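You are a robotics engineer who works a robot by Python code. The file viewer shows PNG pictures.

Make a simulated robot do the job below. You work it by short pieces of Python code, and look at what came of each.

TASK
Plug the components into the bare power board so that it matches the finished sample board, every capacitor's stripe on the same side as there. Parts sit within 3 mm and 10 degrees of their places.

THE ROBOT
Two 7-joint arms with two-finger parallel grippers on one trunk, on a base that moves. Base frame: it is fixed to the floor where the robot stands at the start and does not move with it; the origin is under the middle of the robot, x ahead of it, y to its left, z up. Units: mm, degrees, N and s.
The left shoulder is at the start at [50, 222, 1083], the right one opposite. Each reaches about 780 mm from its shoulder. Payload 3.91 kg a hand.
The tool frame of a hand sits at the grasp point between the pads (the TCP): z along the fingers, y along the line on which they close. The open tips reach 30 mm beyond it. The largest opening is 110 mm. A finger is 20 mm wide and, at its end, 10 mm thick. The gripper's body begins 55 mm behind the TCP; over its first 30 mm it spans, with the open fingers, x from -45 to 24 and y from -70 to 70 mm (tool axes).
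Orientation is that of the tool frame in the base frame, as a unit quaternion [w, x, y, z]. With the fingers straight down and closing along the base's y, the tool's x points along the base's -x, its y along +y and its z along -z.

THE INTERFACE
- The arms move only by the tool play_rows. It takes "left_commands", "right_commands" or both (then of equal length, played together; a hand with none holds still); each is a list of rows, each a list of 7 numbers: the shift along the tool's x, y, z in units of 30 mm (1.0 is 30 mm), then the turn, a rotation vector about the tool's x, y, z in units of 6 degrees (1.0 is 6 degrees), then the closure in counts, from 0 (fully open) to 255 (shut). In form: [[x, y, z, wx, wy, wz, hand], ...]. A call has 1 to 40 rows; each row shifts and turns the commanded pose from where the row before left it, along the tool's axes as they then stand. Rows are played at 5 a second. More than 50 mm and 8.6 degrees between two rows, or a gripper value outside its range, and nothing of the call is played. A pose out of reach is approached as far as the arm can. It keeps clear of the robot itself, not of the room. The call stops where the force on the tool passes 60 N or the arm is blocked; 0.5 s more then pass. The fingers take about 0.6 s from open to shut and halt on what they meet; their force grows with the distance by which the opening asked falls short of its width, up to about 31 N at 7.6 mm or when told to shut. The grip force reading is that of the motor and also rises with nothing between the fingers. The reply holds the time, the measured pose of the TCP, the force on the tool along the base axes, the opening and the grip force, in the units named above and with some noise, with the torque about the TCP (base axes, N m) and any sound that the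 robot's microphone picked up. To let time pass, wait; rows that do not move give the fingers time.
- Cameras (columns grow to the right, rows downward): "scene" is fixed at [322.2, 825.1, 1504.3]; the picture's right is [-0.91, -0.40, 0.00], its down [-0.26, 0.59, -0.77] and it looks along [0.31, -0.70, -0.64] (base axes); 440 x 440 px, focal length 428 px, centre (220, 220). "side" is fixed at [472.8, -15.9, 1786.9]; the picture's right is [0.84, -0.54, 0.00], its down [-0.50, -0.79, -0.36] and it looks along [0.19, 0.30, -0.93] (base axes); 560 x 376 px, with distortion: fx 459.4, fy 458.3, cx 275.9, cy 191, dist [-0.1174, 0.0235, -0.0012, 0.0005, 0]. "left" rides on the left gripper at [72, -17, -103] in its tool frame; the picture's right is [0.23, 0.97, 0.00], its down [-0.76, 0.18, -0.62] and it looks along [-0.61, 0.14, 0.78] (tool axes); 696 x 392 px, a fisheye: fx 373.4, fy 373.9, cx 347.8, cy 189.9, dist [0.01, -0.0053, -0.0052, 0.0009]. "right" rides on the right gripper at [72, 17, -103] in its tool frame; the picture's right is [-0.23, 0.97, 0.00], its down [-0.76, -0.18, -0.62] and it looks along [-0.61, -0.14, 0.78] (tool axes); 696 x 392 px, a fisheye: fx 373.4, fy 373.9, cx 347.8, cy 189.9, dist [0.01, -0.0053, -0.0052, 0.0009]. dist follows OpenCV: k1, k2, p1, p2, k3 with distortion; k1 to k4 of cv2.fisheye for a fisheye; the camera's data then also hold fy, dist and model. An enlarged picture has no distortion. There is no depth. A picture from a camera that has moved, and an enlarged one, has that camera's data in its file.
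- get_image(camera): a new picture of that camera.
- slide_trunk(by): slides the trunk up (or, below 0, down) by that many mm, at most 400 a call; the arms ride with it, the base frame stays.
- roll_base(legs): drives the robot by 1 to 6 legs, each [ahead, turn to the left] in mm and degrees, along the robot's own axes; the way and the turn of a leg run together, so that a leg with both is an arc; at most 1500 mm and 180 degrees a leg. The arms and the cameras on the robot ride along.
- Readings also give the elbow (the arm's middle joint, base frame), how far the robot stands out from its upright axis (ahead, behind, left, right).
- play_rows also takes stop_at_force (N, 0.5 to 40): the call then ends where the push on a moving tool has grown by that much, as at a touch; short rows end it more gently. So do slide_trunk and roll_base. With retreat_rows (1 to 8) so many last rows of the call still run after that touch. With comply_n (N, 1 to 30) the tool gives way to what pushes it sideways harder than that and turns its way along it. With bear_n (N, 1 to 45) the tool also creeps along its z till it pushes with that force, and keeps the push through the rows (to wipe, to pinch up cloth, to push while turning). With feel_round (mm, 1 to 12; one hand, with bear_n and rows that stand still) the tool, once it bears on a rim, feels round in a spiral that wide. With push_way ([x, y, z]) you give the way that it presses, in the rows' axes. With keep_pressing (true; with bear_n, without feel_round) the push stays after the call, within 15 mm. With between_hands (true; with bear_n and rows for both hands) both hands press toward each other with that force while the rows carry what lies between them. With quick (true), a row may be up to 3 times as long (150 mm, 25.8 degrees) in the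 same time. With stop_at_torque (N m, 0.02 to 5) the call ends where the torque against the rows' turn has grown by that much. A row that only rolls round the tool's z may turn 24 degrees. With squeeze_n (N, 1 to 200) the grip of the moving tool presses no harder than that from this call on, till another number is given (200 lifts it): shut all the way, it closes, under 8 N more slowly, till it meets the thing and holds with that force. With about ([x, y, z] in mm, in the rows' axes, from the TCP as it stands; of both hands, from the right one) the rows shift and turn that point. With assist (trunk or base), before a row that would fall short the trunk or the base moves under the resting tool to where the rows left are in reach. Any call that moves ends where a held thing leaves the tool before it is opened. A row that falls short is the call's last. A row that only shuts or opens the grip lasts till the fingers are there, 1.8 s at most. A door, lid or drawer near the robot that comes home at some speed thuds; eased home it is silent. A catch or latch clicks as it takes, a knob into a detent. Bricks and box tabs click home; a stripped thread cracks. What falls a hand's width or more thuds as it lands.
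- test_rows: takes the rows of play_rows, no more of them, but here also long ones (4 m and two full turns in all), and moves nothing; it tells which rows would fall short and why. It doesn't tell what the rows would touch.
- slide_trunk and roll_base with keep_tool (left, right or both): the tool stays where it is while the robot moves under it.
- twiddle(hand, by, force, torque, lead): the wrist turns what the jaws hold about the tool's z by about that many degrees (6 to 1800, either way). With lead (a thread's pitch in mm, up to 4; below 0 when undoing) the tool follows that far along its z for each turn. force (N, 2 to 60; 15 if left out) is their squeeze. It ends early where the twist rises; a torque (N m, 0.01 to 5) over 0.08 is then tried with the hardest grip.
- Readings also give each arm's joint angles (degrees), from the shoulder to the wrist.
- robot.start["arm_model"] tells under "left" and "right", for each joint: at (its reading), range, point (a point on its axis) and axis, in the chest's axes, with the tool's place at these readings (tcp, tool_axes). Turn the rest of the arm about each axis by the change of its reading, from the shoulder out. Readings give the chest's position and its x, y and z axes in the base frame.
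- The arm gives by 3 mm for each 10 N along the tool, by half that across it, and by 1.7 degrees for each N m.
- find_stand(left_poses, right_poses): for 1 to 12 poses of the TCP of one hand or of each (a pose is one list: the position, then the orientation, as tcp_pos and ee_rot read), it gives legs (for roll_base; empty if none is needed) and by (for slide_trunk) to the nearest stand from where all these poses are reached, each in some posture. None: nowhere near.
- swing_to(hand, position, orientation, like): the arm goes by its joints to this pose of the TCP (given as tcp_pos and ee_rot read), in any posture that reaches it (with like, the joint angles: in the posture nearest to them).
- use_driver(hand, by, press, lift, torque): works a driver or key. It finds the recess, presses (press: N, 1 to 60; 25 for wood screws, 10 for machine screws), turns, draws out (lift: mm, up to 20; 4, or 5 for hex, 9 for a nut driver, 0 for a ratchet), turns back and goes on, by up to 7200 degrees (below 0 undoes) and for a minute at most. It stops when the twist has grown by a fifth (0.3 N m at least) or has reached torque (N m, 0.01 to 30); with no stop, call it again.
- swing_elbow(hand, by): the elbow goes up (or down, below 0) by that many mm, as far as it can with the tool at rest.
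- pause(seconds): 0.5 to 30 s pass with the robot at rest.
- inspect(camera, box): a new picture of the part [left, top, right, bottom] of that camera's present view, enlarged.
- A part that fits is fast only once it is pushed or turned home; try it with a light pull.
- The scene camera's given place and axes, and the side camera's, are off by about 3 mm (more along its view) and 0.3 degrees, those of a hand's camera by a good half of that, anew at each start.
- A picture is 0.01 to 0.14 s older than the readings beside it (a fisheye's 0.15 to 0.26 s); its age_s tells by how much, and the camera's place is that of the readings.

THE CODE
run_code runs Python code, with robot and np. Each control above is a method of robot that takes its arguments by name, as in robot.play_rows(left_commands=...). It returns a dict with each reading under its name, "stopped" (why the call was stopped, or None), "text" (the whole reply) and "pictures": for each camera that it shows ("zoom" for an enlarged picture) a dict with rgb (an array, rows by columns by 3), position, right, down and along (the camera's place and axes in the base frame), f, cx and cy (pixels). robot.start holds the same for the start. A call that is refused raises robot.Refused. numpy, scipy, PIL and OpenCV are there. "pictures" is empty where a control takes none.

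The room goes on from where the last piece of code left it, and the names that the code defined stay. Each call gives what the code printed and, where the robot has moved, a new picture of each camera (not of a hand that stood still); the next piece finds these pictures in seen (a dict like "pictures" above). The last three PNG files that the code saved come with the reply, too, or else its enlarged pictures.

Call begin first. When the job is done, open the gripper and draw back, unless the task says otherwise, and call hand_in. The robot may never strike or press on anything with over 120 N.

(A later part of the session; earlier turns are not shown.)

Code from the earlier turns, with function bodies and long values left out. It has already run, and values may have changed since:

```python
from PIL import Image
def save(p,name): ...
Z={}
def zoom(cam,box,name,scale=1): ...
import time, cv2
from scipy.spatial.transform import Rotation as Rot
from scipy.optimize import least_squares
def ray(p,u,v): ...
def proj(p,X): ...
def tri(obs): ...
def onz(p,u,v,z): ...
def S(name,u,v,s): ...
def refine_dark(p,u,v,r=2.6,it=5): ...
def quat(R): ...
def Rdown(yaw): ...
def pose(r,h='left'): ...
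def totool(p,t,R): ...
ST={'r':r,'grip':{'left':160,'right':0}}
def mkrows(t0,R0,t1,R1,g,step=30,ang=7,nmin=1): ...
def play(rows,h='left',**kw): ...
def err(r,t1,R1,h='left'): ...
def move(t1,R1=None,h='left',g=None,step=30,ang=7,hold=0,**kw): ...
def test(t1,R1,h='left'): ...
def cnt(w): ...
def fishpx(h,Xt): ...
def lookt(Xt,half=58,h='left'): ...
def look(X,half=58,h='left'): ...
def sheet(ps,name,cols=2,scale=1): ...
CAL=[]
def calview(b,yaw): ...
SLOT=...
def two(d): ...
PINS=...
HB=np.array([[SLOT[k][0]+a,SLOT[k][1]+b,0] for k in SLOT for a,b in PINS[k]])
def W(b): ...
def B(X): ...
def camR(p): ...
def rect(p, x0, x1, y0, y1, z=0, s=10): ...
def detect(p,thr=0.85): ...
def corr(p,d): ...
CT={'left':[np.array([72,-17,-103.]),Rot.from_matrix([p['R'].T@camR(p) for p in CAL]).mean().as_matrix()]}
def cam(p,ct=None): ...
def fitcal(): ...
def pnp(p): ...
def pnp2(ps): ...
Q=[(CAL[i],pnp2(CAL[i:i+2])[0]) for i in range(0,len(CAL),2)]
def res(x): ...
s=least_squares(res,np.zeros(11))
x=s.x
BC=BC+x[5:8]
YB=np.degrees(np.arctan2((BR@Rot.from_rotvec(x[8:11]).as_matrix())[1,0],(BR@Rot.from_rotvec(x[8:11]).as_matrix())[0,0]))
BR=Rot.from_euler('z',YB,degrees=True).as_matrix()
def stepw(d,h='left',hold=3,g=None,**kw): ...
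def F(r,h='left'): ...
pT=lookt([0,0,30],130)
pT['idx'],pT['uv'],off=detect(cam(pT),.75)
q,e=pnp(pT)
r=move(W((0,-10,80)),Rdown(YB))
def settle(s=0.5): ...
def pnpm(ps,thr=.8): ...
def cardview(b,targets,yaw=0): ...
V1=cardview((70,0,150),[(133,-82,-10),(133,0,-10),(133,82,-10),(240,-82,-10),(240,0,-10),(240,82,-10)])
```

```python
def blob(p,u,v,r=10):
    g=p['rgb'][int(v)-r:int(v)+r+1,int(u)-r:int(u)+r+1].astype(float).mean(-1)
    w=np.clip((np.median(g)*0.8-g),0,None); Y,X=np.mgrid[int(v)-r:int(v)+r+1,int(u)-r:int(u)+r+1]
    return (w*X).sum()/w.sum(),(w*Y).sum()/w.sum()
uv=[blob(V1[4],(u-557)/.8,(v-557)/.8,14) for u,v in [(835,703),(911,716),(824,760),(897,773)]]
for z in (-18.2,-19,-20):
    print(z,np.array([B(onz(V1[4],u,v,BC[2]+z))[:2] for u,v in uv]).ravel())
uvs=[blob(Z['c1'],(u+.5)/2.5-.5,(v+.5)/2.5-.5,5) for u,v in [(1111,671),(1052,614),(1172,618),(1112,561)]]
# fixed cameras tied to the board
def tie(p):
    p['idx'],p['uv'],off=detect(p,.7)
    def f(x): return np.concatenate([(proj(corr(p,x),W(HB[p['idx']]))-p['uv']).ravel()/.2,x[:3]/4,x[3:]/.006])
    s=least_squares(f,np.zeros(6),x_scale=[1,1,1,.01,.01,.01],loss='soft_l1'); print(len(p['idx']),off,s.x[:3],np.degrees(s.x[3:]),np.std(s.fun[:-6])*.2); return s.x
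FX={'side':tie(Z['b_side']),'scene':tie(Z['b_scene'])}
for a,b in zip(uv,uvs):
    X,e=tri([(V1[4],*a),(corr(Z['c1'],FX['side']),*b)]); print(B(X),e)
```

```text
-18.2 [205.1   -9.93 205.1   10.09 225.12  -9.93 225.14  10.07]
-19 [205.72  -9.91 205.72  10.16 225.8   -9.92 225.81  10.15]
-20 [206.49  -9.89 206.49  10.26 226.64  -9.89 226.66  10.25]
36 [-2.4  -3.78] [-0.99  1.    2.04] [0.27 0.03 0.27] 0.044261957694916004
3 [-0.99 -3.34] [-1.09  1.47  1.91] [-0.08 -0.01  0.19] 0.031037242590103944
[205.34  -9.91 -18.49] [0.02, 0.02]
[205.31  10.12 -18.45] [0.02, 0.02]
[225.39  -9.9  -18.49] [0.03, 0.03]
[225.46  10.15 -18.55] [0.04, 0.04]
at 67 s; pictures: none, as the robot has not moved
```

```python
CZ=-18.1
CARD={'orA':(0,2),'white':(0,1),'g1':(0,0),'p1':(0,-1),'i1':(0,-2),'blue':(1,2),'g2':(1,1),'p2':(1,0),'orB':(1,-1),'red':(1,-2),'g3':(2,2),'i2':(2,1),'teal':(2,-1),'hsB':(2,-2),'choke':(3,2),'crA':(3,1),'hsA':(3,0),'crB':(3,-1)}
CP={k:np.array([105.1+55*i,0.1+55*j]) for k,(i,j) in CARD.items()}
HT={'orA':17,'orB':17,'white':13,'g1':22.5,'g2':22.5,'g3':22.5,'p1':17.5,'p2':17.5,'i1':16,'i2':16,'blue':16,'red':14,'teal':32,'hsA':32,'hsB':32,'choke':21.5,'crA':25,'crB':25}
def grid(im,x0,x1,y0,y1,cx,cy,s=10,stepmm=5,label=''):
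    im=im.copy(); ov=im.copy()
    for k in range(-8,9):
        c=(255,0,0) if k==0 else (0,0,0)
        i=int(round((x1-(cx+k*stepmm))*s)); j=int(round((y1-(cy+k*stepmm))*s))
        cv2.line(ov,(0,i),(im.shape[1],i),c,1); cv2.line(ov,(j,0),(j,im.shape[0]),c,1)
    im=cv2.addWeighted(ov,.5,im,.5,0); cv2.putText(im,label,(4,16),0,.55,(0,0,255),2); return im
def top(p,c,z,half=17,s=10,label=''):
    a=(c[0]-half,c[0]+half,c[1]-half,c[1]+half); return grid(rect(p,*a,z,s),*a,c[0],c[1],s,label=label)
move(W((170,0,130)),Rdown(YB)); settle()
V2={k:cam(look(W((*CP[k],CZ+HT[k]/2)),58)) for k in CP}
pc=cam(look(W((215,0,CZ)),58)); 
def cardoff(pc):
    o=[]
    for a,b in PINS['T']:
        u,v=proj(pc,W((215.1+a,0.1+b,CZ))); u,v=blob(pc,u,v,24); u,v=blob(pc,u,v,20); o.append(B(onz(pc,u,v,BC[2]+CZ))[:2]-(215.1+a,0.1+b))
    return np.array(o)
o=cardoff(pc); print(o); o=o.mean(0)
for k in V2: V2[k]['position']=V2[k]['position']-BR@np.append(o,0)
sheet([top(V2[k],CP[k],CZ+HT[k],label=k) for k in CP if CARD[k][0]>0],'v2',5,1)
def best(k): 
    return V1[int(np.argmin([np.linalg.norm(proj(p,W((*CP[k],-5)))-348) for p in V1]))]
sheet([top(best(k),CP[k],CZ+HT[k],label=k) for k in CP if CARD[k][0]<3 and k not in('red','hsB')],'v1',4,1)
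im=rect(corr(Z['b_side'],FX['side']),-55,55,-98,98,0,8); Image.fromarray(grid(im,-55,55,-98,98,0,0,8,10)).save('bt.png')
```

```text
[[0.06 1.26]
 [0.01 1.25]
 [0.06 1.22]
 [0.02 1.21]]
at 69 s; pictures: scene, left, side, v2.png, v1.png, bt.png
```

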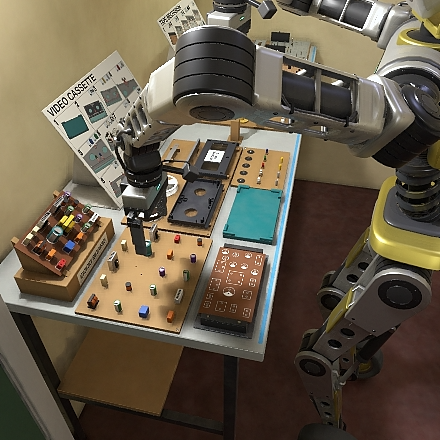

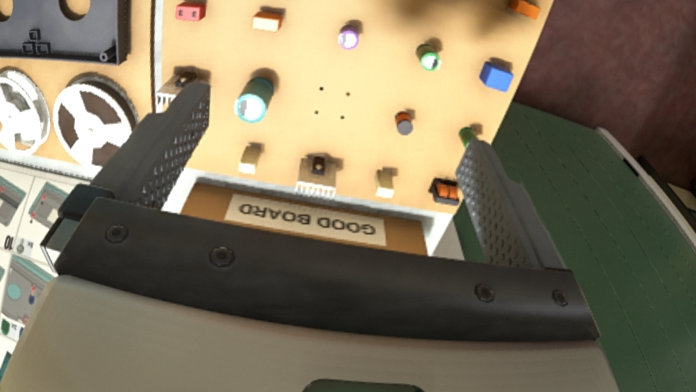

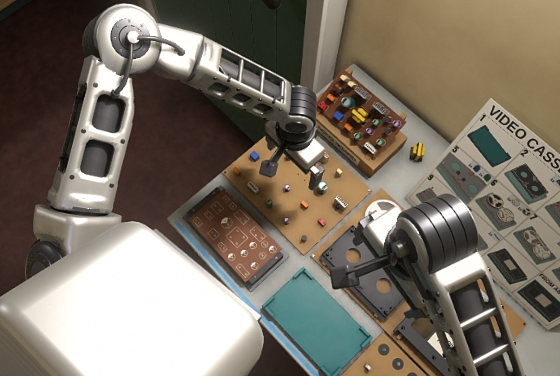

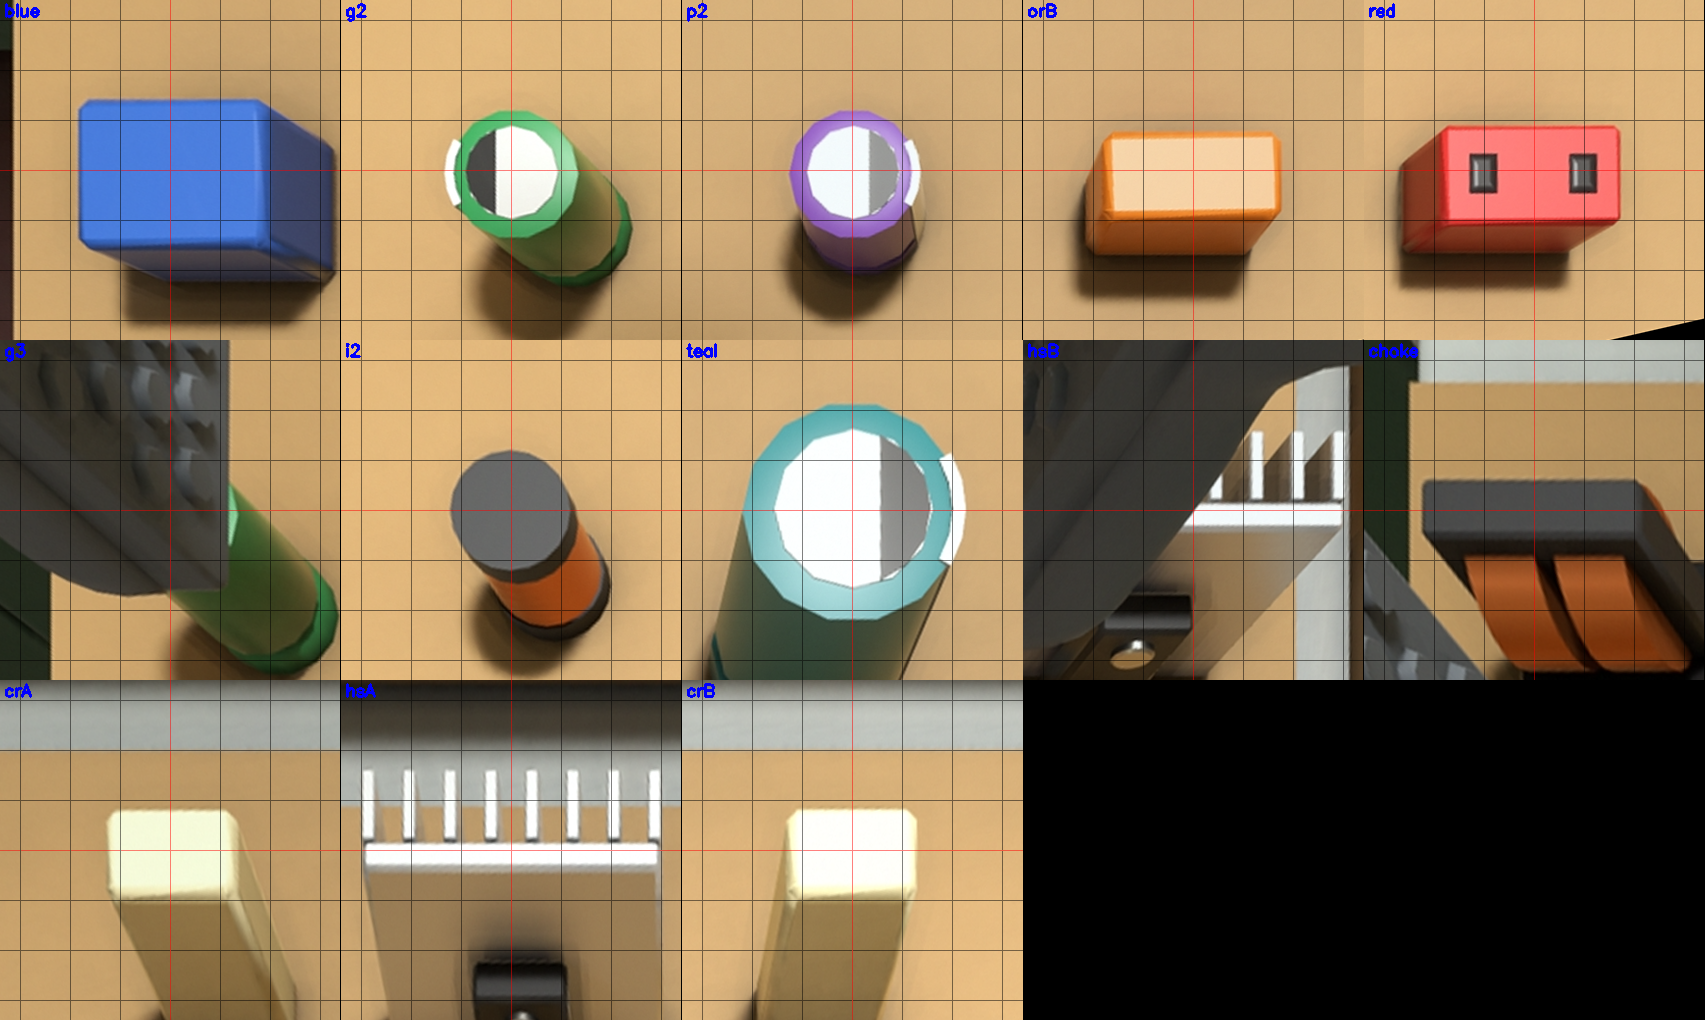

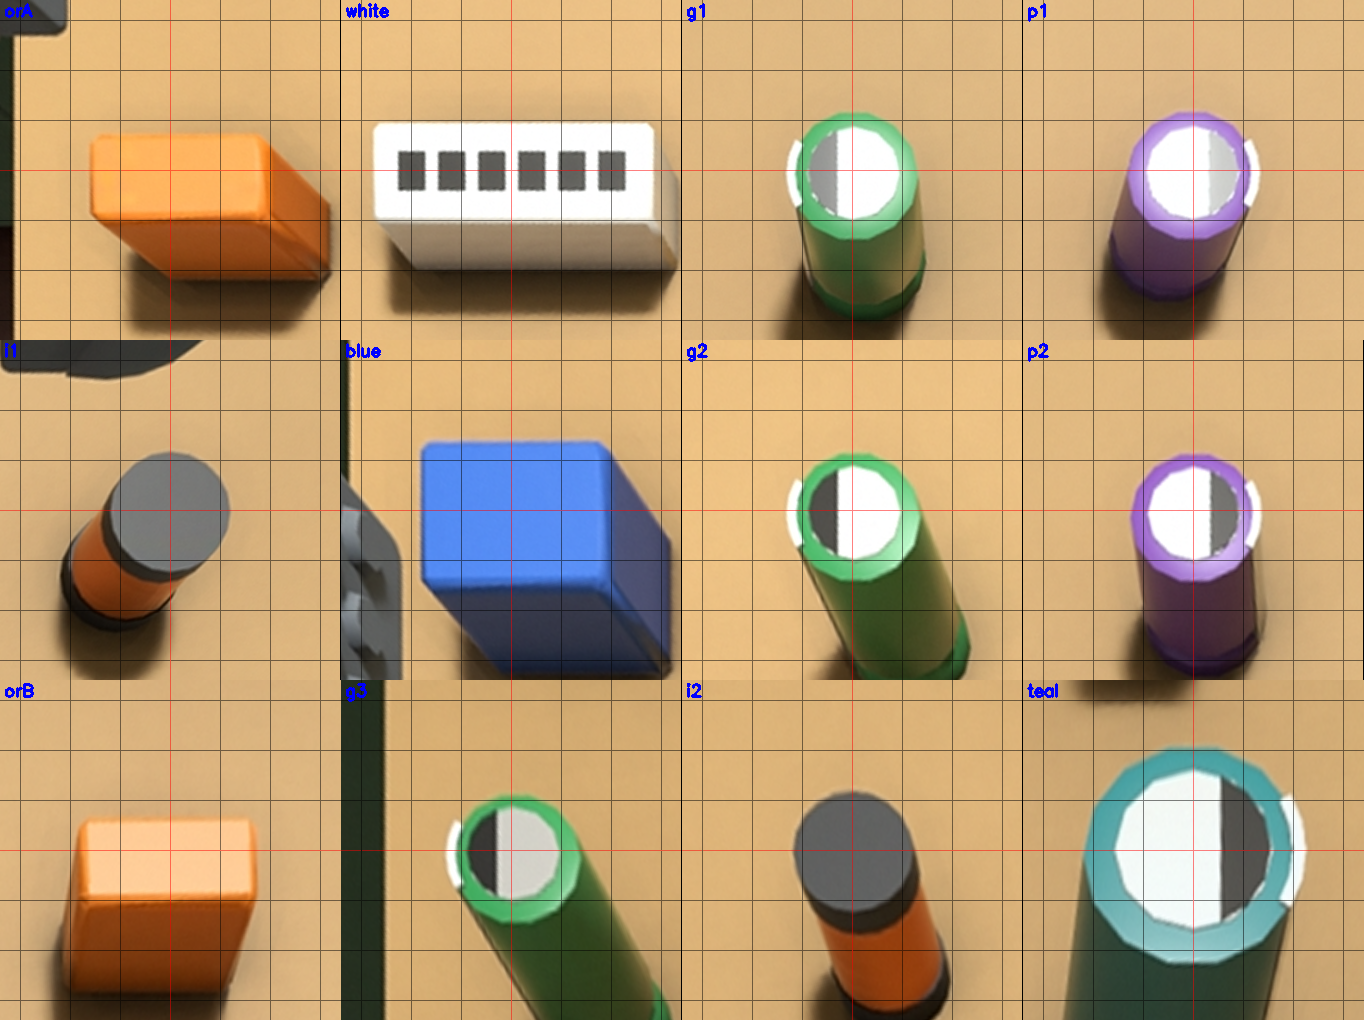

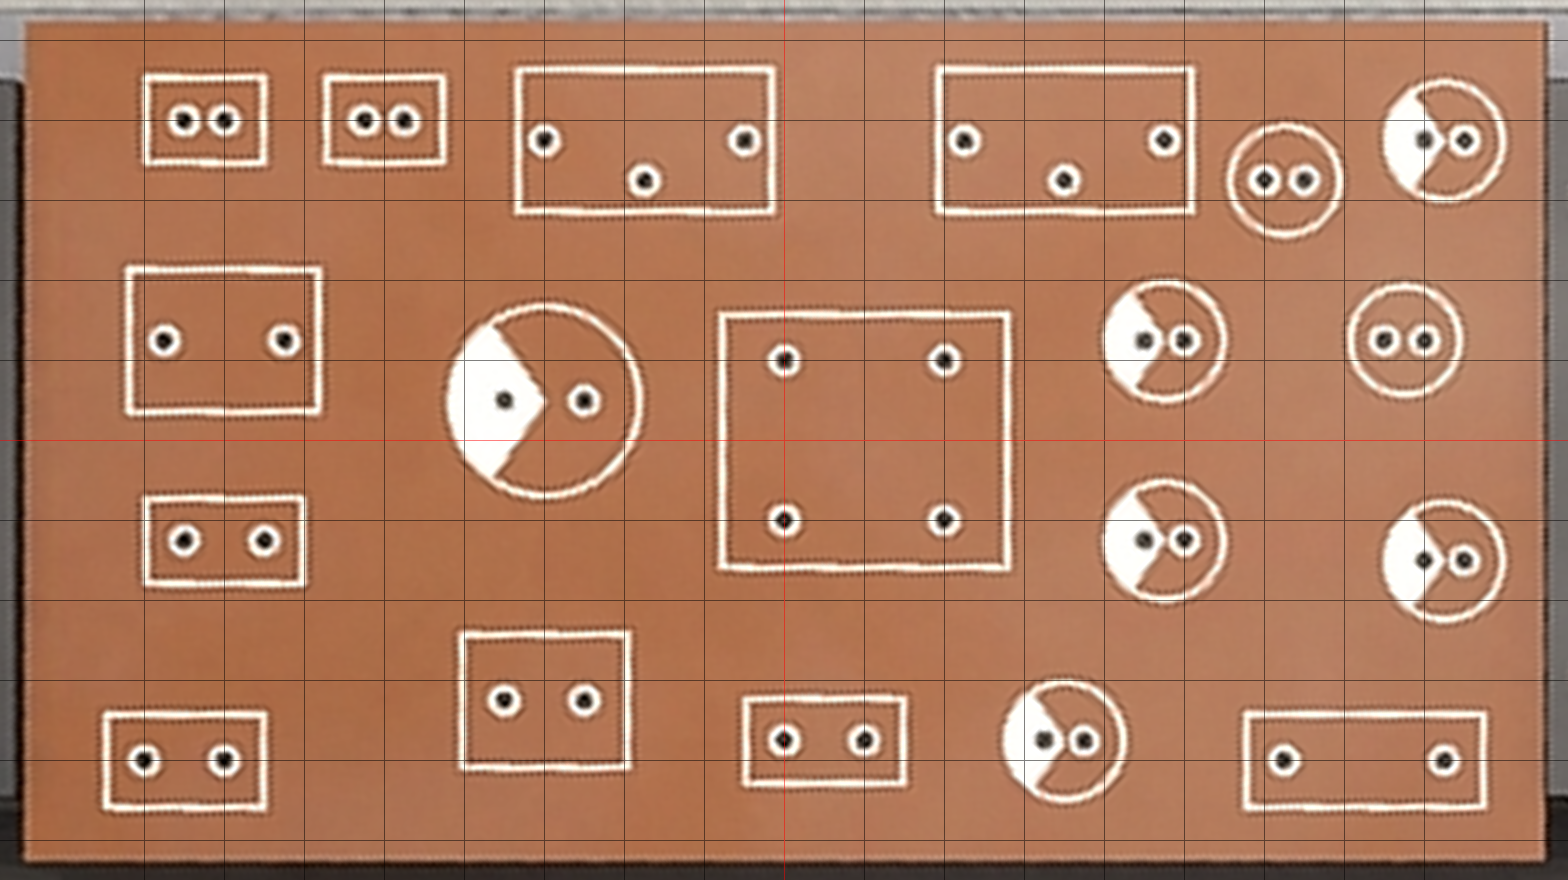

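```python
DIM={'red':(10,18),'orA':(9,18),'orB':(9,18),'white':(10,28),'blue':(15,19),'choke':(16,22),'crA':(9,13),'crB':(9,13),'hsA':(16,30),'hsB':(16,30),'T':(30,34)}
DIA={'teal':22,'i1':12,'i2':12,'g1':13,'g2':13,'g3':13,'p1':13,'p2':13}
HT['T']=30
def outline(k):
    if k in DIA:
        a=np.linspace(0,2*np.pi,60); return np.array(SLOT[k])+DIA[k]/2*np.stack([np.cos(a),np.sin(a)],1)
    a,b=DIM[k]; s=np.linspace(-1,1,30); o=np.ones(30)
    return np.array(SLOT[k])+np.concatenate([np.stack(x,1) for x in((s,o),(s,-o),(o,s),(-o,s))])*(a/2,b/2)
def gw(k,yaw): return DIA[k] if k in DIA else DIM[k][1 if yaw%180==0 else 0]
def clear(k,yaw,tipz,placed,gap=2):
    w=gw(k,yaw); c,s=np.cos(np.radians(yaw)),np.sin(np.radians(yaw)); best=(99,None)
    for m in placed:
        if HT[m]<tipz-2: continue
        P=outline(m)-SLOT[k]; x=np.abs(P@(c,s))-10; y=np.abs(P@(-s,c))-(w/2+gap+10)
        d=np.where((x>0)|(y>0),np.hypot(np.clip(x,0,None),np.clip(y,0,None)),np.maximum(x,y)).min()
        if d<best[0]: best=(round(float(d),1),m)
    return best
ORDER=['red','white','blue','orA','orB','i1','i2','p2','p1','choke','g1','g3','g2','crB','crA','T','teal','hsA','hsB']
for i,k in enumerate(ORDER):
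    tz=max(4,HT[k]-14)
    print(k,tz,[(y,)+clear(k,y,tz,ORDER[:i]) for y in ((0,90) if k in DIM else (0,30,45,60,90,-30,-45,-60))])
```

```text
red 4 [(0, 99, None), (90, 99, None)]
white 4 [(0, 99, None), (90, 99, None)]
blue 4 [(0, 14.5, 'red'), (90, 26.0, 'red')]
orA 4 [(0, 9.8, 'blue'), (90, 6.0, 'red')]
orB 4 [(0, 4.5, 'blue'), (90, 15.5, 'blue')]
i1 4 [(0, 57.5, 'white'), (30, 50.3, 'white'), (45, 47.7, 'white'), (60, 46.9, 'white'), (90, 49.5, 'white'), (-30, 49.8, 'white'), (-45, 47.7, 'white'), (-60, 46.9, 'white')]
i2 4 [(0, 4.0, 'i1'), (30, 8.8, 'i1'), (45, 8.7, 'i1'), (60, 7.0, 'i1'), (90, -0.4, 'i1'), (-30, -0.9, 'i1'), (-45, 0.7, 'i1'), (-60, 0.8, 'i1')]
p2 4 [(0, -4.5, 'i1'), (30, -4.6, 'i1'), (45, -4.2, 'i1'), (60, -1.2, 'i1'), (90, 0.5, 'i2'), (-30, -1.7, 'i1'), (-45, 1.7, 'i1'), (-60, 0.9, 'i2')]
p1 4 [(0, 12.5, 'white'), (30, 14.0, 'i2'), (45, 13.7, 'white'), (60, 10.8, 'white'), (90, 4.1, 'white'), (-30, 4.6, 'white'), (-45, 5.2, 'white'), (-60, 6.5, 'white')]
choke 7.5 [(0, 10.5, 'orA'), (90, 0.5, 'orA')]
g1 8.5 [(0, 2.5, 'orB'), (30, 0.1, 'orB'), (45, 1.5, 'p1'), (60, 2.9, 'p1'), (90, 0.5, 'p1'), (-30, 0.1, 'orB'), (-45, 1.7, 'orB'), (-60, 5.9, 'orB')]
g3 8.5 [(0, 10.0, 'white'), (30, 2.1, 'white'), (45, 0.1, 'white'), (60, -0.7, 'white'), (90, 1.5, 'white'), (-30, 5.3, 'white'), (-45, 1.3, 'white'), (-60, -0.6, 'white')]
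g2 8.5 [(0, 4.0, 'i1'), (30, -1.3, 'i1'), (45, 0.2, 'i1'), (60, -1.7, 'p1'), (90, -0.5, 'i1'), (-30, 3.0, 'i2'), (-45, 1.2, 'p1'), (-60, -1.7, 'p1')]
crB 11 [(0, 9.5, 'choke'), (90, 3.0, 'choke')]
crA 11 [(0, -2.5, 'crB'), (90, 3.0, 'choke')]
T 16 [(0, 2.4, 'g2'), (90, 6.0, 'orB')]
teal 18 [(0, 0.0, 'T'), (30, -1.2, 'T'), (45, -0.1, 'T'), (60, 4.9, 'T'), (90, 7.0, 'blue'), (-30, -1.4, 'T'), (-45, 0.1, 'T'), (-60, 2.8, 'T')]
hsA 18 [(0, -1.0, 'crB'), (90, 1.8, 'teal')]
hsB 18 [(0, -5.5, 'i1'), (90, -0.6, 'g2')]
at 69 s; pictures: none, as the robot has not moved
```

```python
import random, functools
KEYS=list(SLOT)
def opts(k):
    if k.startswith('hs'): return [(90,21.5),(0,18),(0,22)]
    zs=sorted({max(4,HT[k]-d) for d in (14,10)})
    return [(y,z) for y in ((0,90) if k in DIM else (0,90,15,30,45,60,75,-15,-30,-45,-60,-75)) for z in zs]
def clear1(k,yaw,tipz,m):
    if k.startswith('hs') and yaw==90:
        if HT[m]<tipz-2: return 99
        P=outline(m)-SLOT[k]-(3,0); x=np.abs(P[:,1])-10; y=np.abs(P[:,0])-17
        return np.where((x>0)|(y>0),np.hypot(np.clip(x,0,None),np.clip(y,0,None)),np.maximum(x,y)).min()
    return clear(k,yaw,tipz,[m])[0]
TAB={k:np.array([[99 if m==k else clear1(k,y,z,m) for m in KEYS] for y,z in opts(k)]) for k in KEYS}
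PEN={k:np.array([(0 if y==0 else .1 if y==90 else .4)+.03*(z-max(4,HT[k]-14)) for y,z in opts(k)]) for k in KEYS}
def score(order,show=False):
    tot=0
    for i,k in enumerate(order):
        idx=[KEYS.index(m) for m in order[:i]]
        c=TAB[k][:,idx].min(1) if idx else np.full(len(TAB[k]),99)
        cost=np.clip(5.5-c,0,None)**2*.3+PEN[k]; j=cost.argmin(); tot+=cost[j]
        if show: print(k,opts(k)[j],round(float(c[j]),1),KEYS[idx[TAB[k][j,idx].argmin()]] if idx else '')
    return tot+0.002*sum(HT[k]*(19-i) for i,k in enumerate(order))/5
bestO=None
for trial in range(4):
    o=list(ORDER); s0=score(o)
    for it in range(2500):
        n=list(o); k=n.pop(random.randrange(19)); n.insert(random.randrange(19),k); s1=score(n)
        if s1<s0+0.3*(1-it/2500)*random.expovariate(1): o,s0=n,s1
    print(s0)
    if bestO is None or s0<bestO[0]: bestO=(s0,o)
score(bestO[1],True)
```

```text
3.6538000000000004
3.5756000000000006
3.3688000000000007
3.5864000000000007
red (0, 4) 99.0 
white (0, 4) 99.0 red
i1 (0, 4) 57.5 white
blue (0, 4) 14.5 red
orA (0, 4) 9.8 blue
g1 (0, 8.5) 5.0 white
p2 (-75, 4) 4.6 i1
i2 (15, 4) 6.4 p2
orB (90, 4) 13.5 g1
g2 (-45, 8.5) 5.5 i2
crA (0, 11) 38.0 orA
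g3 (0, 8.5) 10.0 white
p1 (0, 4) 8.5 g1
teal (0, 18) 8.5 orA
T (90, 16) 6.0 orB
hsA (0, 18) 11.5 teal
crB (90, 11) 6.0 crA
choke (0, 7.5) 6.0 teal
hsB (0, 22) 8.5 g2
at 69 s; pictures: none, as the robot has not moved
```

```python
def servo(t1,R1,tol=0.45,ztol=0.6,n=10,gain=0.6,rtol=0.45,h='left'):
    for i in range(n):
        e,w=err(ST['r'],t1,R1,h)
        if np.hypot(e[0],e[1])<tol and abs(e[2])<ztol and np.linalg.norm(w)<rtol: break
        t,R=pose(ST['r'],h); g=ST['grip'][h]
        ww=R.T@w*0.5 if np.linalg.norm(w)>0.3 else np.zeros(3)
        r=play([[*map(float,R.T@e*gain/30),*map(float,ww/6),g],[0,0,0,0,0,0,g]],h)
        if r['stopped']: break
    e,w=err(ST['r'],t1,R1,h); print('servo',i,e,w); return e
def incam(p):  # camera in tool frame
    q=dict(p); c,Rc=CT[p['h']]; q['position']=c; q['right'],q['down'],q['along']=Rc.T; return q
def wire(k):
    H=HT[k]; L=[]
    def box(x0,x1,y,z0,z1):
        for z in (z0,z1): L.append(np.array([[x0,-y,z],[x0,y,z],[x1,y,z],[x1,-y,z],[x0,-y,z]]))
        for a in (x0,x1):
            for b in (-y,y): L.append(np.array([[a,b,z0],[a,b,z1]]))
    if k in DIA:
        a=np.linspace(0,2*np.pi,40)
        for z in (0,H): L.append(np.stack([DIA[k]/2*np.cos(a),DIA[k]/2*np.sin(a),z+0*a],1))
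    elif k.startswith('hs'): box(-2,8,15,0,H)
    elif k=='choke': box(-8,8,11,0,2.5); box(-3,3,11,0,H)
    else: box(-DIM[k][0]/2,DIM[k][0]/2,DIM[k][1]/2,0,H)
    for a,b in PINS[k]: L.append(np.array([[a,b,0],[a,b,-PL]]))
    return L
PL=6
def overlay(q,k,o,Rm,col=(0,255,255),im=None):
    im=q['rgb'].copy() if im is None else im; ov=im.copy()
    for l in wire(k):
        uv=proj(q,o+l@Rm.T); cv2.polylines(ov,[np.round(uv*16).astype(np.int32)],False,col,1,cv2.LINE_AA,4)
    return cv2.addWeighted(ov,.7,im,.3,0)
def hover(k,yaw,dx=(0,0)):
    w=gw(k,yaw); R1=Rdown(YB+yaw); c=CP[k]+dx
    t,R=pose(ST['r'])
    if B(t)[2]<85: move([t[0],t[1],BC[2]+90],R)
    move(W((*c,90)),R1,g=cnt(w+12))
    t1=W((*c,CZ+HT[k]+30+4)); move(t1,R1,step=15); servo(t1,R1); settle()
    q=cam(look(W((*CP[k],CZ+HT[k]/2)),58))
    return q
q=hover('red',0)
sheet([overlay(q,'red',W((*CP['red'],CZ)),BR),top(q,CP['red'],CZ+HT['red'],half=17,s=20)],'h',2)
```

```text
servo 9 [  9.22 -33.03 -65.87] [0.72 0.87 0.05]
at 75 s; pictures: scene, left, side, h.png
```

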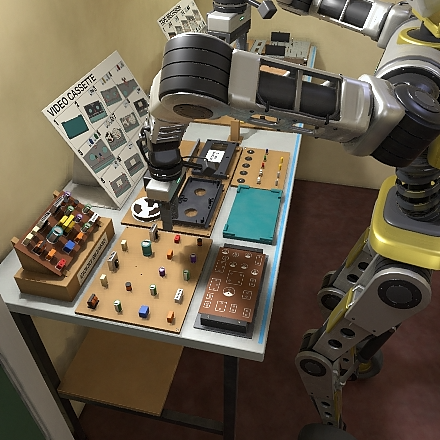

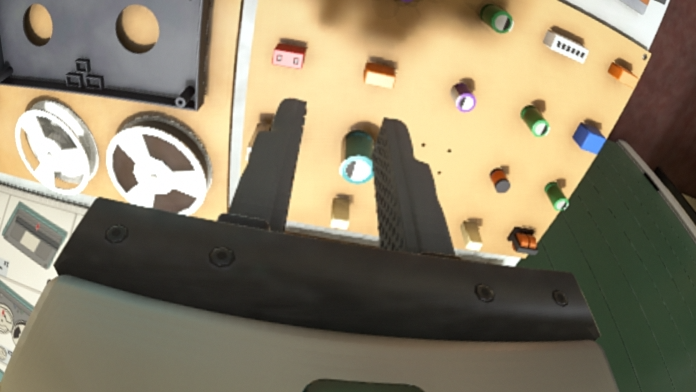

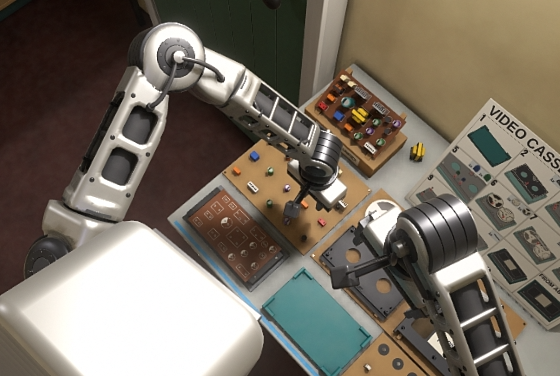

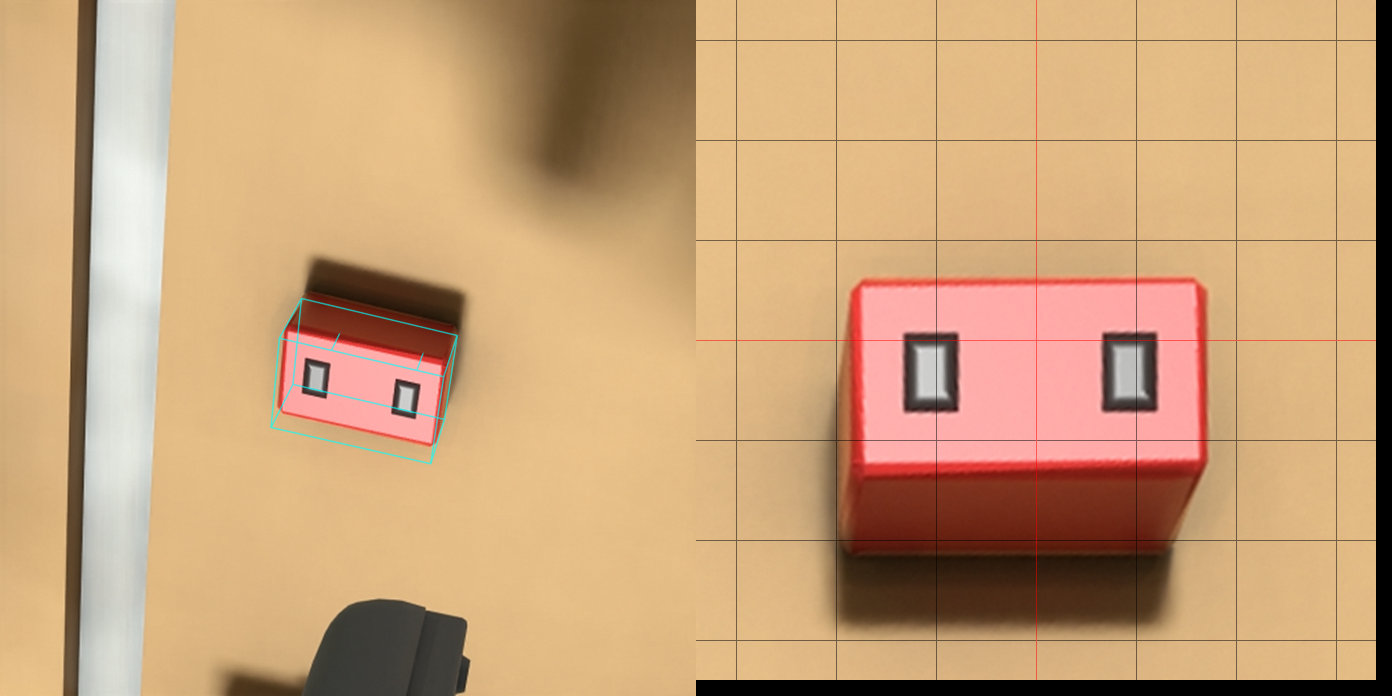

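```python
print(ST['r']['text'])
t1=W((*CP['red'],CZ+14+34)); print(t1)
print(test(t1,Rdown(YB)))
print(robot.test_rows(left_commands=[[0,0,0,0,0,0,180]])['text'])
```

```text
t: 75.1
left_tcp_pos: [708.7, 216.8, 922.1]
left_ee_rot: [0.007, -0.093, 0.996, -0.007]
left_wrist_force: [-0.2, 0.7, 0.5]
left_mean force: [0.17, 0.11, 0.18]
left_ft_torque: [0.0, -0.03, 0.01]
left_width: 29.9
left_grip_force: 0.0
left_joint angles: [-66.4, 146.8, 35.5, 99.5, 107.6, -47.2, 60.6]
left_elbow: [550.5, 371.0, 1299.8]
right_tcp_pos: [664.7, 2.9, 1180.1]
right_ee_rot: [0.0, 0.001, 1.0, 0.001]
right_wrist_force: [0.1, 0.8, 0.0]
right_mean force: [-0.16, 0.37, 0.15]
right_ft_torque: [-0.02, -0.01, 0.0]
right_width: 110.0
right_grip_force: 0.0
right_joint angles: [98.8, 10.4, -70.7, 88.3, -81.4, 110.8, -99.1]
right_elbow: [600.6, -260.1, 1262.5]
trunk travel left (down, up): [-453.0, 30.0]
robot x, y, heading: [258.3, 0.2, -0.1]
stands out: [497.0, 293.0, 449.0, 321.0]
chest position: [258.8, 0.5, 1211.6]
chest axes: [[1.0, -0.0017, 0.0], [0.0017, 1.0, 0.0], [0.0, 0.0, 1.0]]
[717.92 183.87 856.23]
left hand would fall short: row 1, 2 (row 1: joint 1, 2 at its end (1 is at the shoulder); short by 36.0 mm and 1.0 degrees; another posture of the arm reaches the last pose; with assist the robot looks for a place from which the rows are in reach)
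every row is in reach
at 75 s; pictures: scene, side
```

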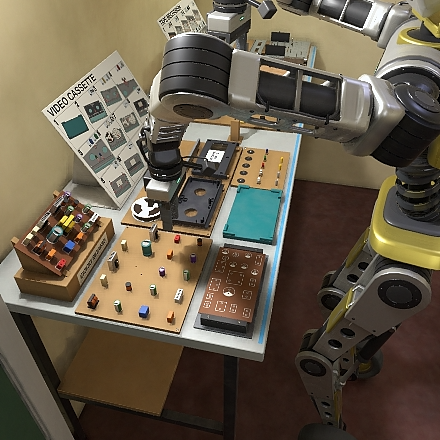

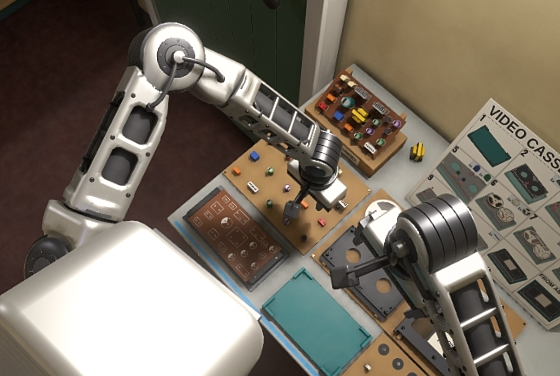

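```python
AM=robot.start['arm_model']
def fk(q,h='left'):
    m=AM[h]; R=np.eye(3); t=np.zeros(3); pts=[]; axs=[]
    for i in range(7):
        a=np.array(m['axis'][i]); a=a/np.linalg.norm(a); p=np.array(m['point'][i]); Ri=Rot.from_rotvec(a*np.radians(q[i]-m['at'][i])).as_matrix()
        pts.append(R@p+t); axs.append(R@a)
        t=t+R@(p-Ri@p); R=R@Ri
    return R@np.array(m['tcp'])+t, R@np.array(m['tool_axes']).T, np.array(pts), np.array(axs)
r=ST['r']; a=fk(r['left_joint angles']); print(a[0]+r['chest position'],r['left_tcp_pos'],a[2][3]+r['chest position'],r['left_elbow'])
def ik(t1,R1,q0,chest,h='left',it=60,center=0.0,Rch=np.eye(3)):
    rg=np.array(AM[h]['range']); q=np.array(q0,float); tt=Rch.T@(t1-chest); RR=Rch.T@R1
    for i in range(it):
        t,R,P,A=fk(q,h); e=np.concatenate([(tt-t)/300,Rot.from_matrix(RR@R.T).as_rotvec()])
        J=np.concatenate([np.cross(A,t-P).T/300,A.T])
        Jp=J.T@np.linalg.inv(J@J.T+1e-3*np.eye(6)); dq=np.degrees(Jp@e)
        if center and i<it-8:
            g=np.exp(-(q-rg[:,0])/12)-np.exp(-(rg[:,1]-q)/12); dq+=(np.eye(7)-Jp@J)@g*center
        dq*=min(1,20/max(np.abs(dq).max(),1e-9)); q=np.clip(q+dq,rg[:,0],rg[:,1])
    t,R,P,A=fk(q,h)
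    return q,np.linalg.norm(tt-t)+300*np.linalg.norm(Rot.from_matrix(RR@R.T).as_rotvec()),np.minimum(q-rg[:,0],rg[:,1]-q).min(),Rch@P[3]+chest
targets={'red':W((-40,75,34)),'white':W((-40,-72,34)),'p2':W((37,-82,34)),'cRed':W((160,-110,16)),'cHsB':W((215,-110,30)),'cChoke':W((270,110,20)),'cCrB':W((270,-55,20)),'cOr':W((105,110,16))}
for cz in (1212,1130,1060):
    print('chest z',cz)
    for k,t1 in targets.items():
        s=''
        for q0 in ([-30,120,25,110,110,-70,50],[60,30,-90,110,-60,70,-60],[90,40,-120,100,100,-70,50]):
            q,e,m,el=ik(t1,Rdown(YB),q0,np.array([260,0,cz]),center=25)
            s+=' | %s e%.0f m%.0f ez%.0f'%(np.round(q).astype(int),e,m,el[2])
        print(k.ljust(6),s)
```

```text
[708.11 218.8  921.84] [708.7, 216.8, 922.1] [ 549.32  375.96 1298.91] [550.5, 371.0, 1299.8]
chest z 1212
red     | [-16  89 -26 135  57 -63  64] e0 m9 ez1191 | [  52   89  -95  135 -123   62 -115] e0 m9 ez1196 | [ 56  89 -99 135  57 -62  65] e0 m9 ez1197
white   | [-66 147  26 135  56 -42 123] e85 m0 ez1299 | [  64   56 -104  135 -126   77  -85] e0 m9 ez1129 | [  64   56 -104  135   54  -76   95] e0 m9 ez1129
p2      | [-66 147  29 121  77 -38  98] e72 m0 ez1300 | [  70   52 -101  120 -115   74  -96] e0 m24 ez1139 | [  71   52 -103  120   65  -73   84] e0 m24 ez1143
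cRed    | [-66 147  34  93 105 -39  66] e196 m0 ez1301 | [  72   38  -98   89 -105   71 -115] e0 m44 ez1132 | [  74   38 -101   89   77  -69   65] e0 m46 ez1139
cHsB    | [-66 147  36  81 117 -44  52] e228 m0 ez1301 | [  74   33  -97   74  -99   72 -126] e0 m43 ez1140 | [  76   33 -100   74   83  -70   54] e0 m45 ez1146
cChoke  | [-66 146  17  60 147 -45   4] e212 m0 ez1296 | [  70   47  -92   52  -91   69 -164] e0 m8 ez1139 | [ 73  47 -97  52  92 -68  16] e0 m47 ez1145
cCrB    | [-66 147  31  66 130 -45  32] e266 m0 ez1300 | [  73   31  -95   56  -95   71 -143] e0 m29 ez1133 | [ 75  31 -98  56  88 -69  37] e0 m46 ez1139
cOr     | [-63 128  10 103 101 -30  43] e0 m3 ez1279 | [  62   75  -93  103 -104   63 -138] e0 m34 ez1167 | [ 67  75 -98 103  76 -62  42] e0 m41 ez1171
chest z 1130
red     | [  4 106 -34 144  74 -60  63] e0 m0 ez1200 | [  64   98  -89  144 -108   73 -121] e0 m0 ez1140 | [ 73  98 -97 144  72 -74  58] e0 m0 ez1134
white   | [-60 140  34 143  76 -51 107] e0 m1 ez1234 | [  82   59 -104  143 -109   81  -82] e0 m1 ez1102 | [  84   58 -106  143   71  -80   98] e0 m1 ez1106
p2      | [-60 141  37 128  90 -50  88] e0 m6 ez1234 | [  85   55 -102  128 -102   79  -95] e0 m16 ez1109 | [  87   55 -105  128   78  -78   85] e0 m16 ez1116
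cRed    | [-66 147  41  97 108 -51  64] e65 m0 ez1221 | [  84   41 -100   96  -96   77 -113] e0 m38 ez1101 | [  86   41 -103   96   85  -75   67] e0 m40 ez1109
cHsB    | [-66 147  43  83 116 -56  52] e112 m0 ez1221 | [  86   36 -100   81  -92   78 -124] e0 m37 ez1108 | [  88   36 -102   81   90  -76   56] e0 m39 ez1115
cChoke  | [-66 142  22  62 138 -54   9] e65 m0 ez1210 | [  81   53  -94   62  -90   78 -160] e0 m12 ez1098 | [ 84  52 -99  62  93 -76  20] e0 m39 ez1106
cCrB    | [-66 147  37  68 126 -56  34] e146 m0 ez1220 | [  83   36  -97   65  -90   78 -140] e0 m32 ez1098 | [  85   35 -101   65   92  -76   40] e0 m39 ez1105
cOr     | [-45 117  12 110  98 -51  41] e0 m21 ez1213 | [  72   81  -90  110  -99   75 -139] e0 m33 ez1110 | [ 80  81 -98 110  82 -74  41] e0 m34 ez1116
chest z 1060
red     | [ 27 111 -38 144  92 -70  56] e31 m0 ez1150 | [  70  102  -75  144  -91   84 -124] e29 m0 ez1080 | [ 84 102 -87 144  88 -87  56] e28 m0 ez1066
white   | [-47 132  42 144  95 -60  96] e28 m0 ez1192 | [ 100   59 -104  144  -91   83  -83] e26 m0 ez1086 | [ 103   59 -106  144   89  -82   97] e25 m0 ez1092
p2      | [-51 136  43 130 102 -61  82] e0 m11 ez1189 | [ 100   56 -103  130  -89   82  -96] e0 m14 ez1088 | [ 102   55 -106  130   92  -81   84] e0 m14 ez1094
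cRed    | [-63 147  47  99 111 -61  63] e0 m0 ez1165 | [  96   42 -103   99  -87   81 -113] e0 m34 ez1078 | [  97   42 -105   99   94  -79   67] e0 m36 ez1084
cHsB    | [-66 147  51  84 114 -67  52] e35 m0 ez1153 | [  97   37 -103   84  -84   82 -123] e0 m33 ez1085 | [  98   37 -105   84   97  -81   56] e0 m34 ez1089
cChoke  | [-63 138  29  65 129 -65  13] e0 m3 ez1148 | [  91   54  -97   65  -87   85 -159] e0 m13 ez1062 | [  94   54 -103   65   96  -83   21] e0 m32 ez1070
cCrB    | [-66 147  44  69 123 -66  35] e62 m0 ez1151 | [  93   37 -101   68  -84   83 -139] e0 m32 ez1071 | [  95   37 -104   68   98  -82   41] e0 m33 ez1076
cOr     | [-30 110  13 113 100 -67  39] e0 m31 ez1143 | [  83   83  -88  113  -93   86 -139] e0 m29 ez1054 | [ 93  83 -99 113  88 -85  41] e0 m30 ez1060
at 75 s; pictures: none, as the robot has not moved
```

```python
t,R=pose(ST['r']); r=move([t[0],t[1]+30,1000],Rdown(YB)); r=move([610,340,1050],Rdown(YB)); print(r['left_tcp_pos'],r['left_joint angles'])
ch=np.array(r['chest position'])
q1,e,m,el=ik(np.array([610,340,1050.]),Rdown(YB),[70,70,-95,110,80,-75,50],ch,center=25); print(q1,e,m,el)
q0=np.array(r['left_joint angles'])
for s in np.linspace(0,1,9):
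    t,R,P,A=fk(q0+(q1-q0)*s); print(t+ch,R[:,2],P[3]+ch)
```

```text
[609.0, 341.8, 1049.8] [-25.6, 110.8, 21.2, 121.2, 103.1, -75.5, 49.0]
[ 98.96  80.37 -94.3  120.91  93.62 -93.12  51.31] 2.2135529359942525e-13 21.88058608296018 [ 378.7   511.84 1223.09]
[ 608.83  341.55 1049.57] [ 0.  0. -1.] [ 375.21  497.44 1307.01]
[ 597.38  371.59 1054.2 ] [ 0.02  0.   -1.  ] [ 344.92  505.71 1298.08]
[ 586.97  387.85 1052.08] [ 0.02 -0.02 -1.  ] [ 323.26  512.15 1280.59]
[ 580.98  391.39 1045.77] [ 0.02 -0.06 -1.  ] [ 312.33  516.64 1258.7 ]
[ 580.63  384.88 1038.83] [ 0.02 -0.1  -1.  ] [ 312.53  519.14 1237.  ]
[ 585.17  372.14 1034.39] [ 0.01 -0.12 -0.99] [ 322.55  519.73 1219.8 ]
[ 592.78  357.56 1034.37] [ 0.   -0.11 -0.99] [ 339.57  518.56 1210.59]
[ 601.55  345.57 1039.53] [-0.   -0.08 -1.  ] [ 359.74  515.84 1211.5 ]
[ 610.  340. 1050.] [ 0. -0. -1.] [ 378.7   511.84 1223.09]
at 78 s; pictures: scene, left, side
```

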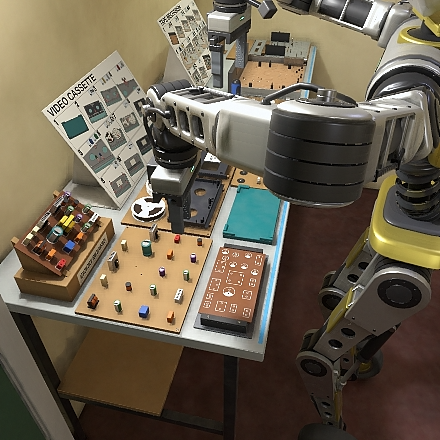

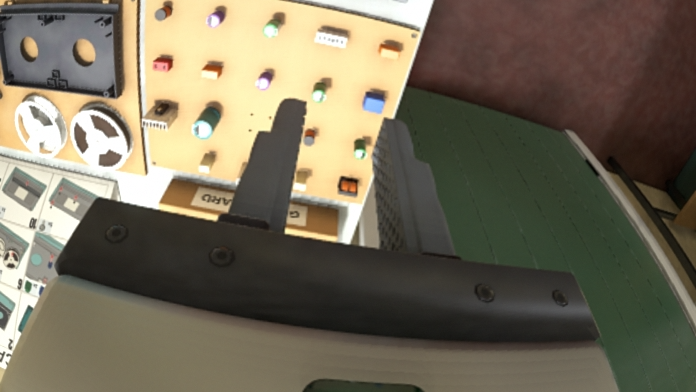

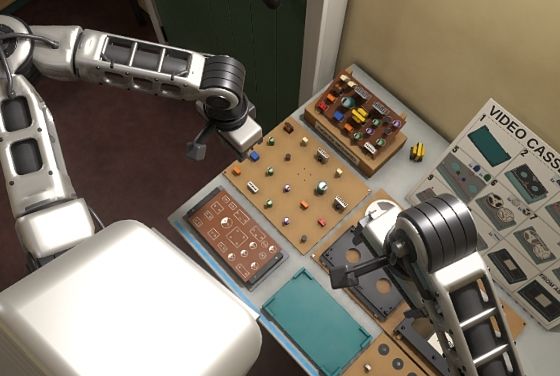

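```python
r=robot.swing_to(hand='left',position=[610,340,1050],orientation=quat(Rdown(YB)),like=[float(x) for x in q1]); ST['r']=r; print(r['stopped'],r['left_joint angles'],r['left_tcp_pos'])
t,R=pose(r,'right'); r=move([620,-110,1200],R,h='right'); print(r['right_tcp_pos'],r['right_joint angles'])
_move=move
def move(t1,R1=None,h='left',**kw):
    r=_move(t1,R1,h,**kw)
    e=np.array(t1)-pose(r,h)[0]
    if not r['stopped'] and np.linalg.norm(e)>5 and 'stop_at_force' not in kw and 'bear_n' not in kw: raise RuntimeError('fell short %s %s'%(e,r[h+'_joint angles']))
    if r['stopped'] and 'stop_at_force' not in kw: raise RuntimeError(r['stopped'])
    return r
q=hover('red',0); print(ST['r']['left_joint angles'])
sheet([overlay(q,'red',W((*CP['red'],CZ)),BR),top(q,CP['red'],CZ+HT['red'],half=17,s=20)],'h',2)
```

```text
None [79.9, 80.2, -74.4, 121.1, 91.5, -95.7, 51.6] [610.7, 339.6, 1049.0]
[621.9, -111.7, 1202.5] [113.3, 35.5, -82.1, 108.5, -64.7, 103.3, -102.7]
servo 9 [-1.18 -0.03  0.73] [-0.12  0.1   0.05]
[64.4, 39.0, -85.6, 89.6, 69.9, -78.3, 62.7]
at 93 s; pictures: scene, right, left, side, h.png
```

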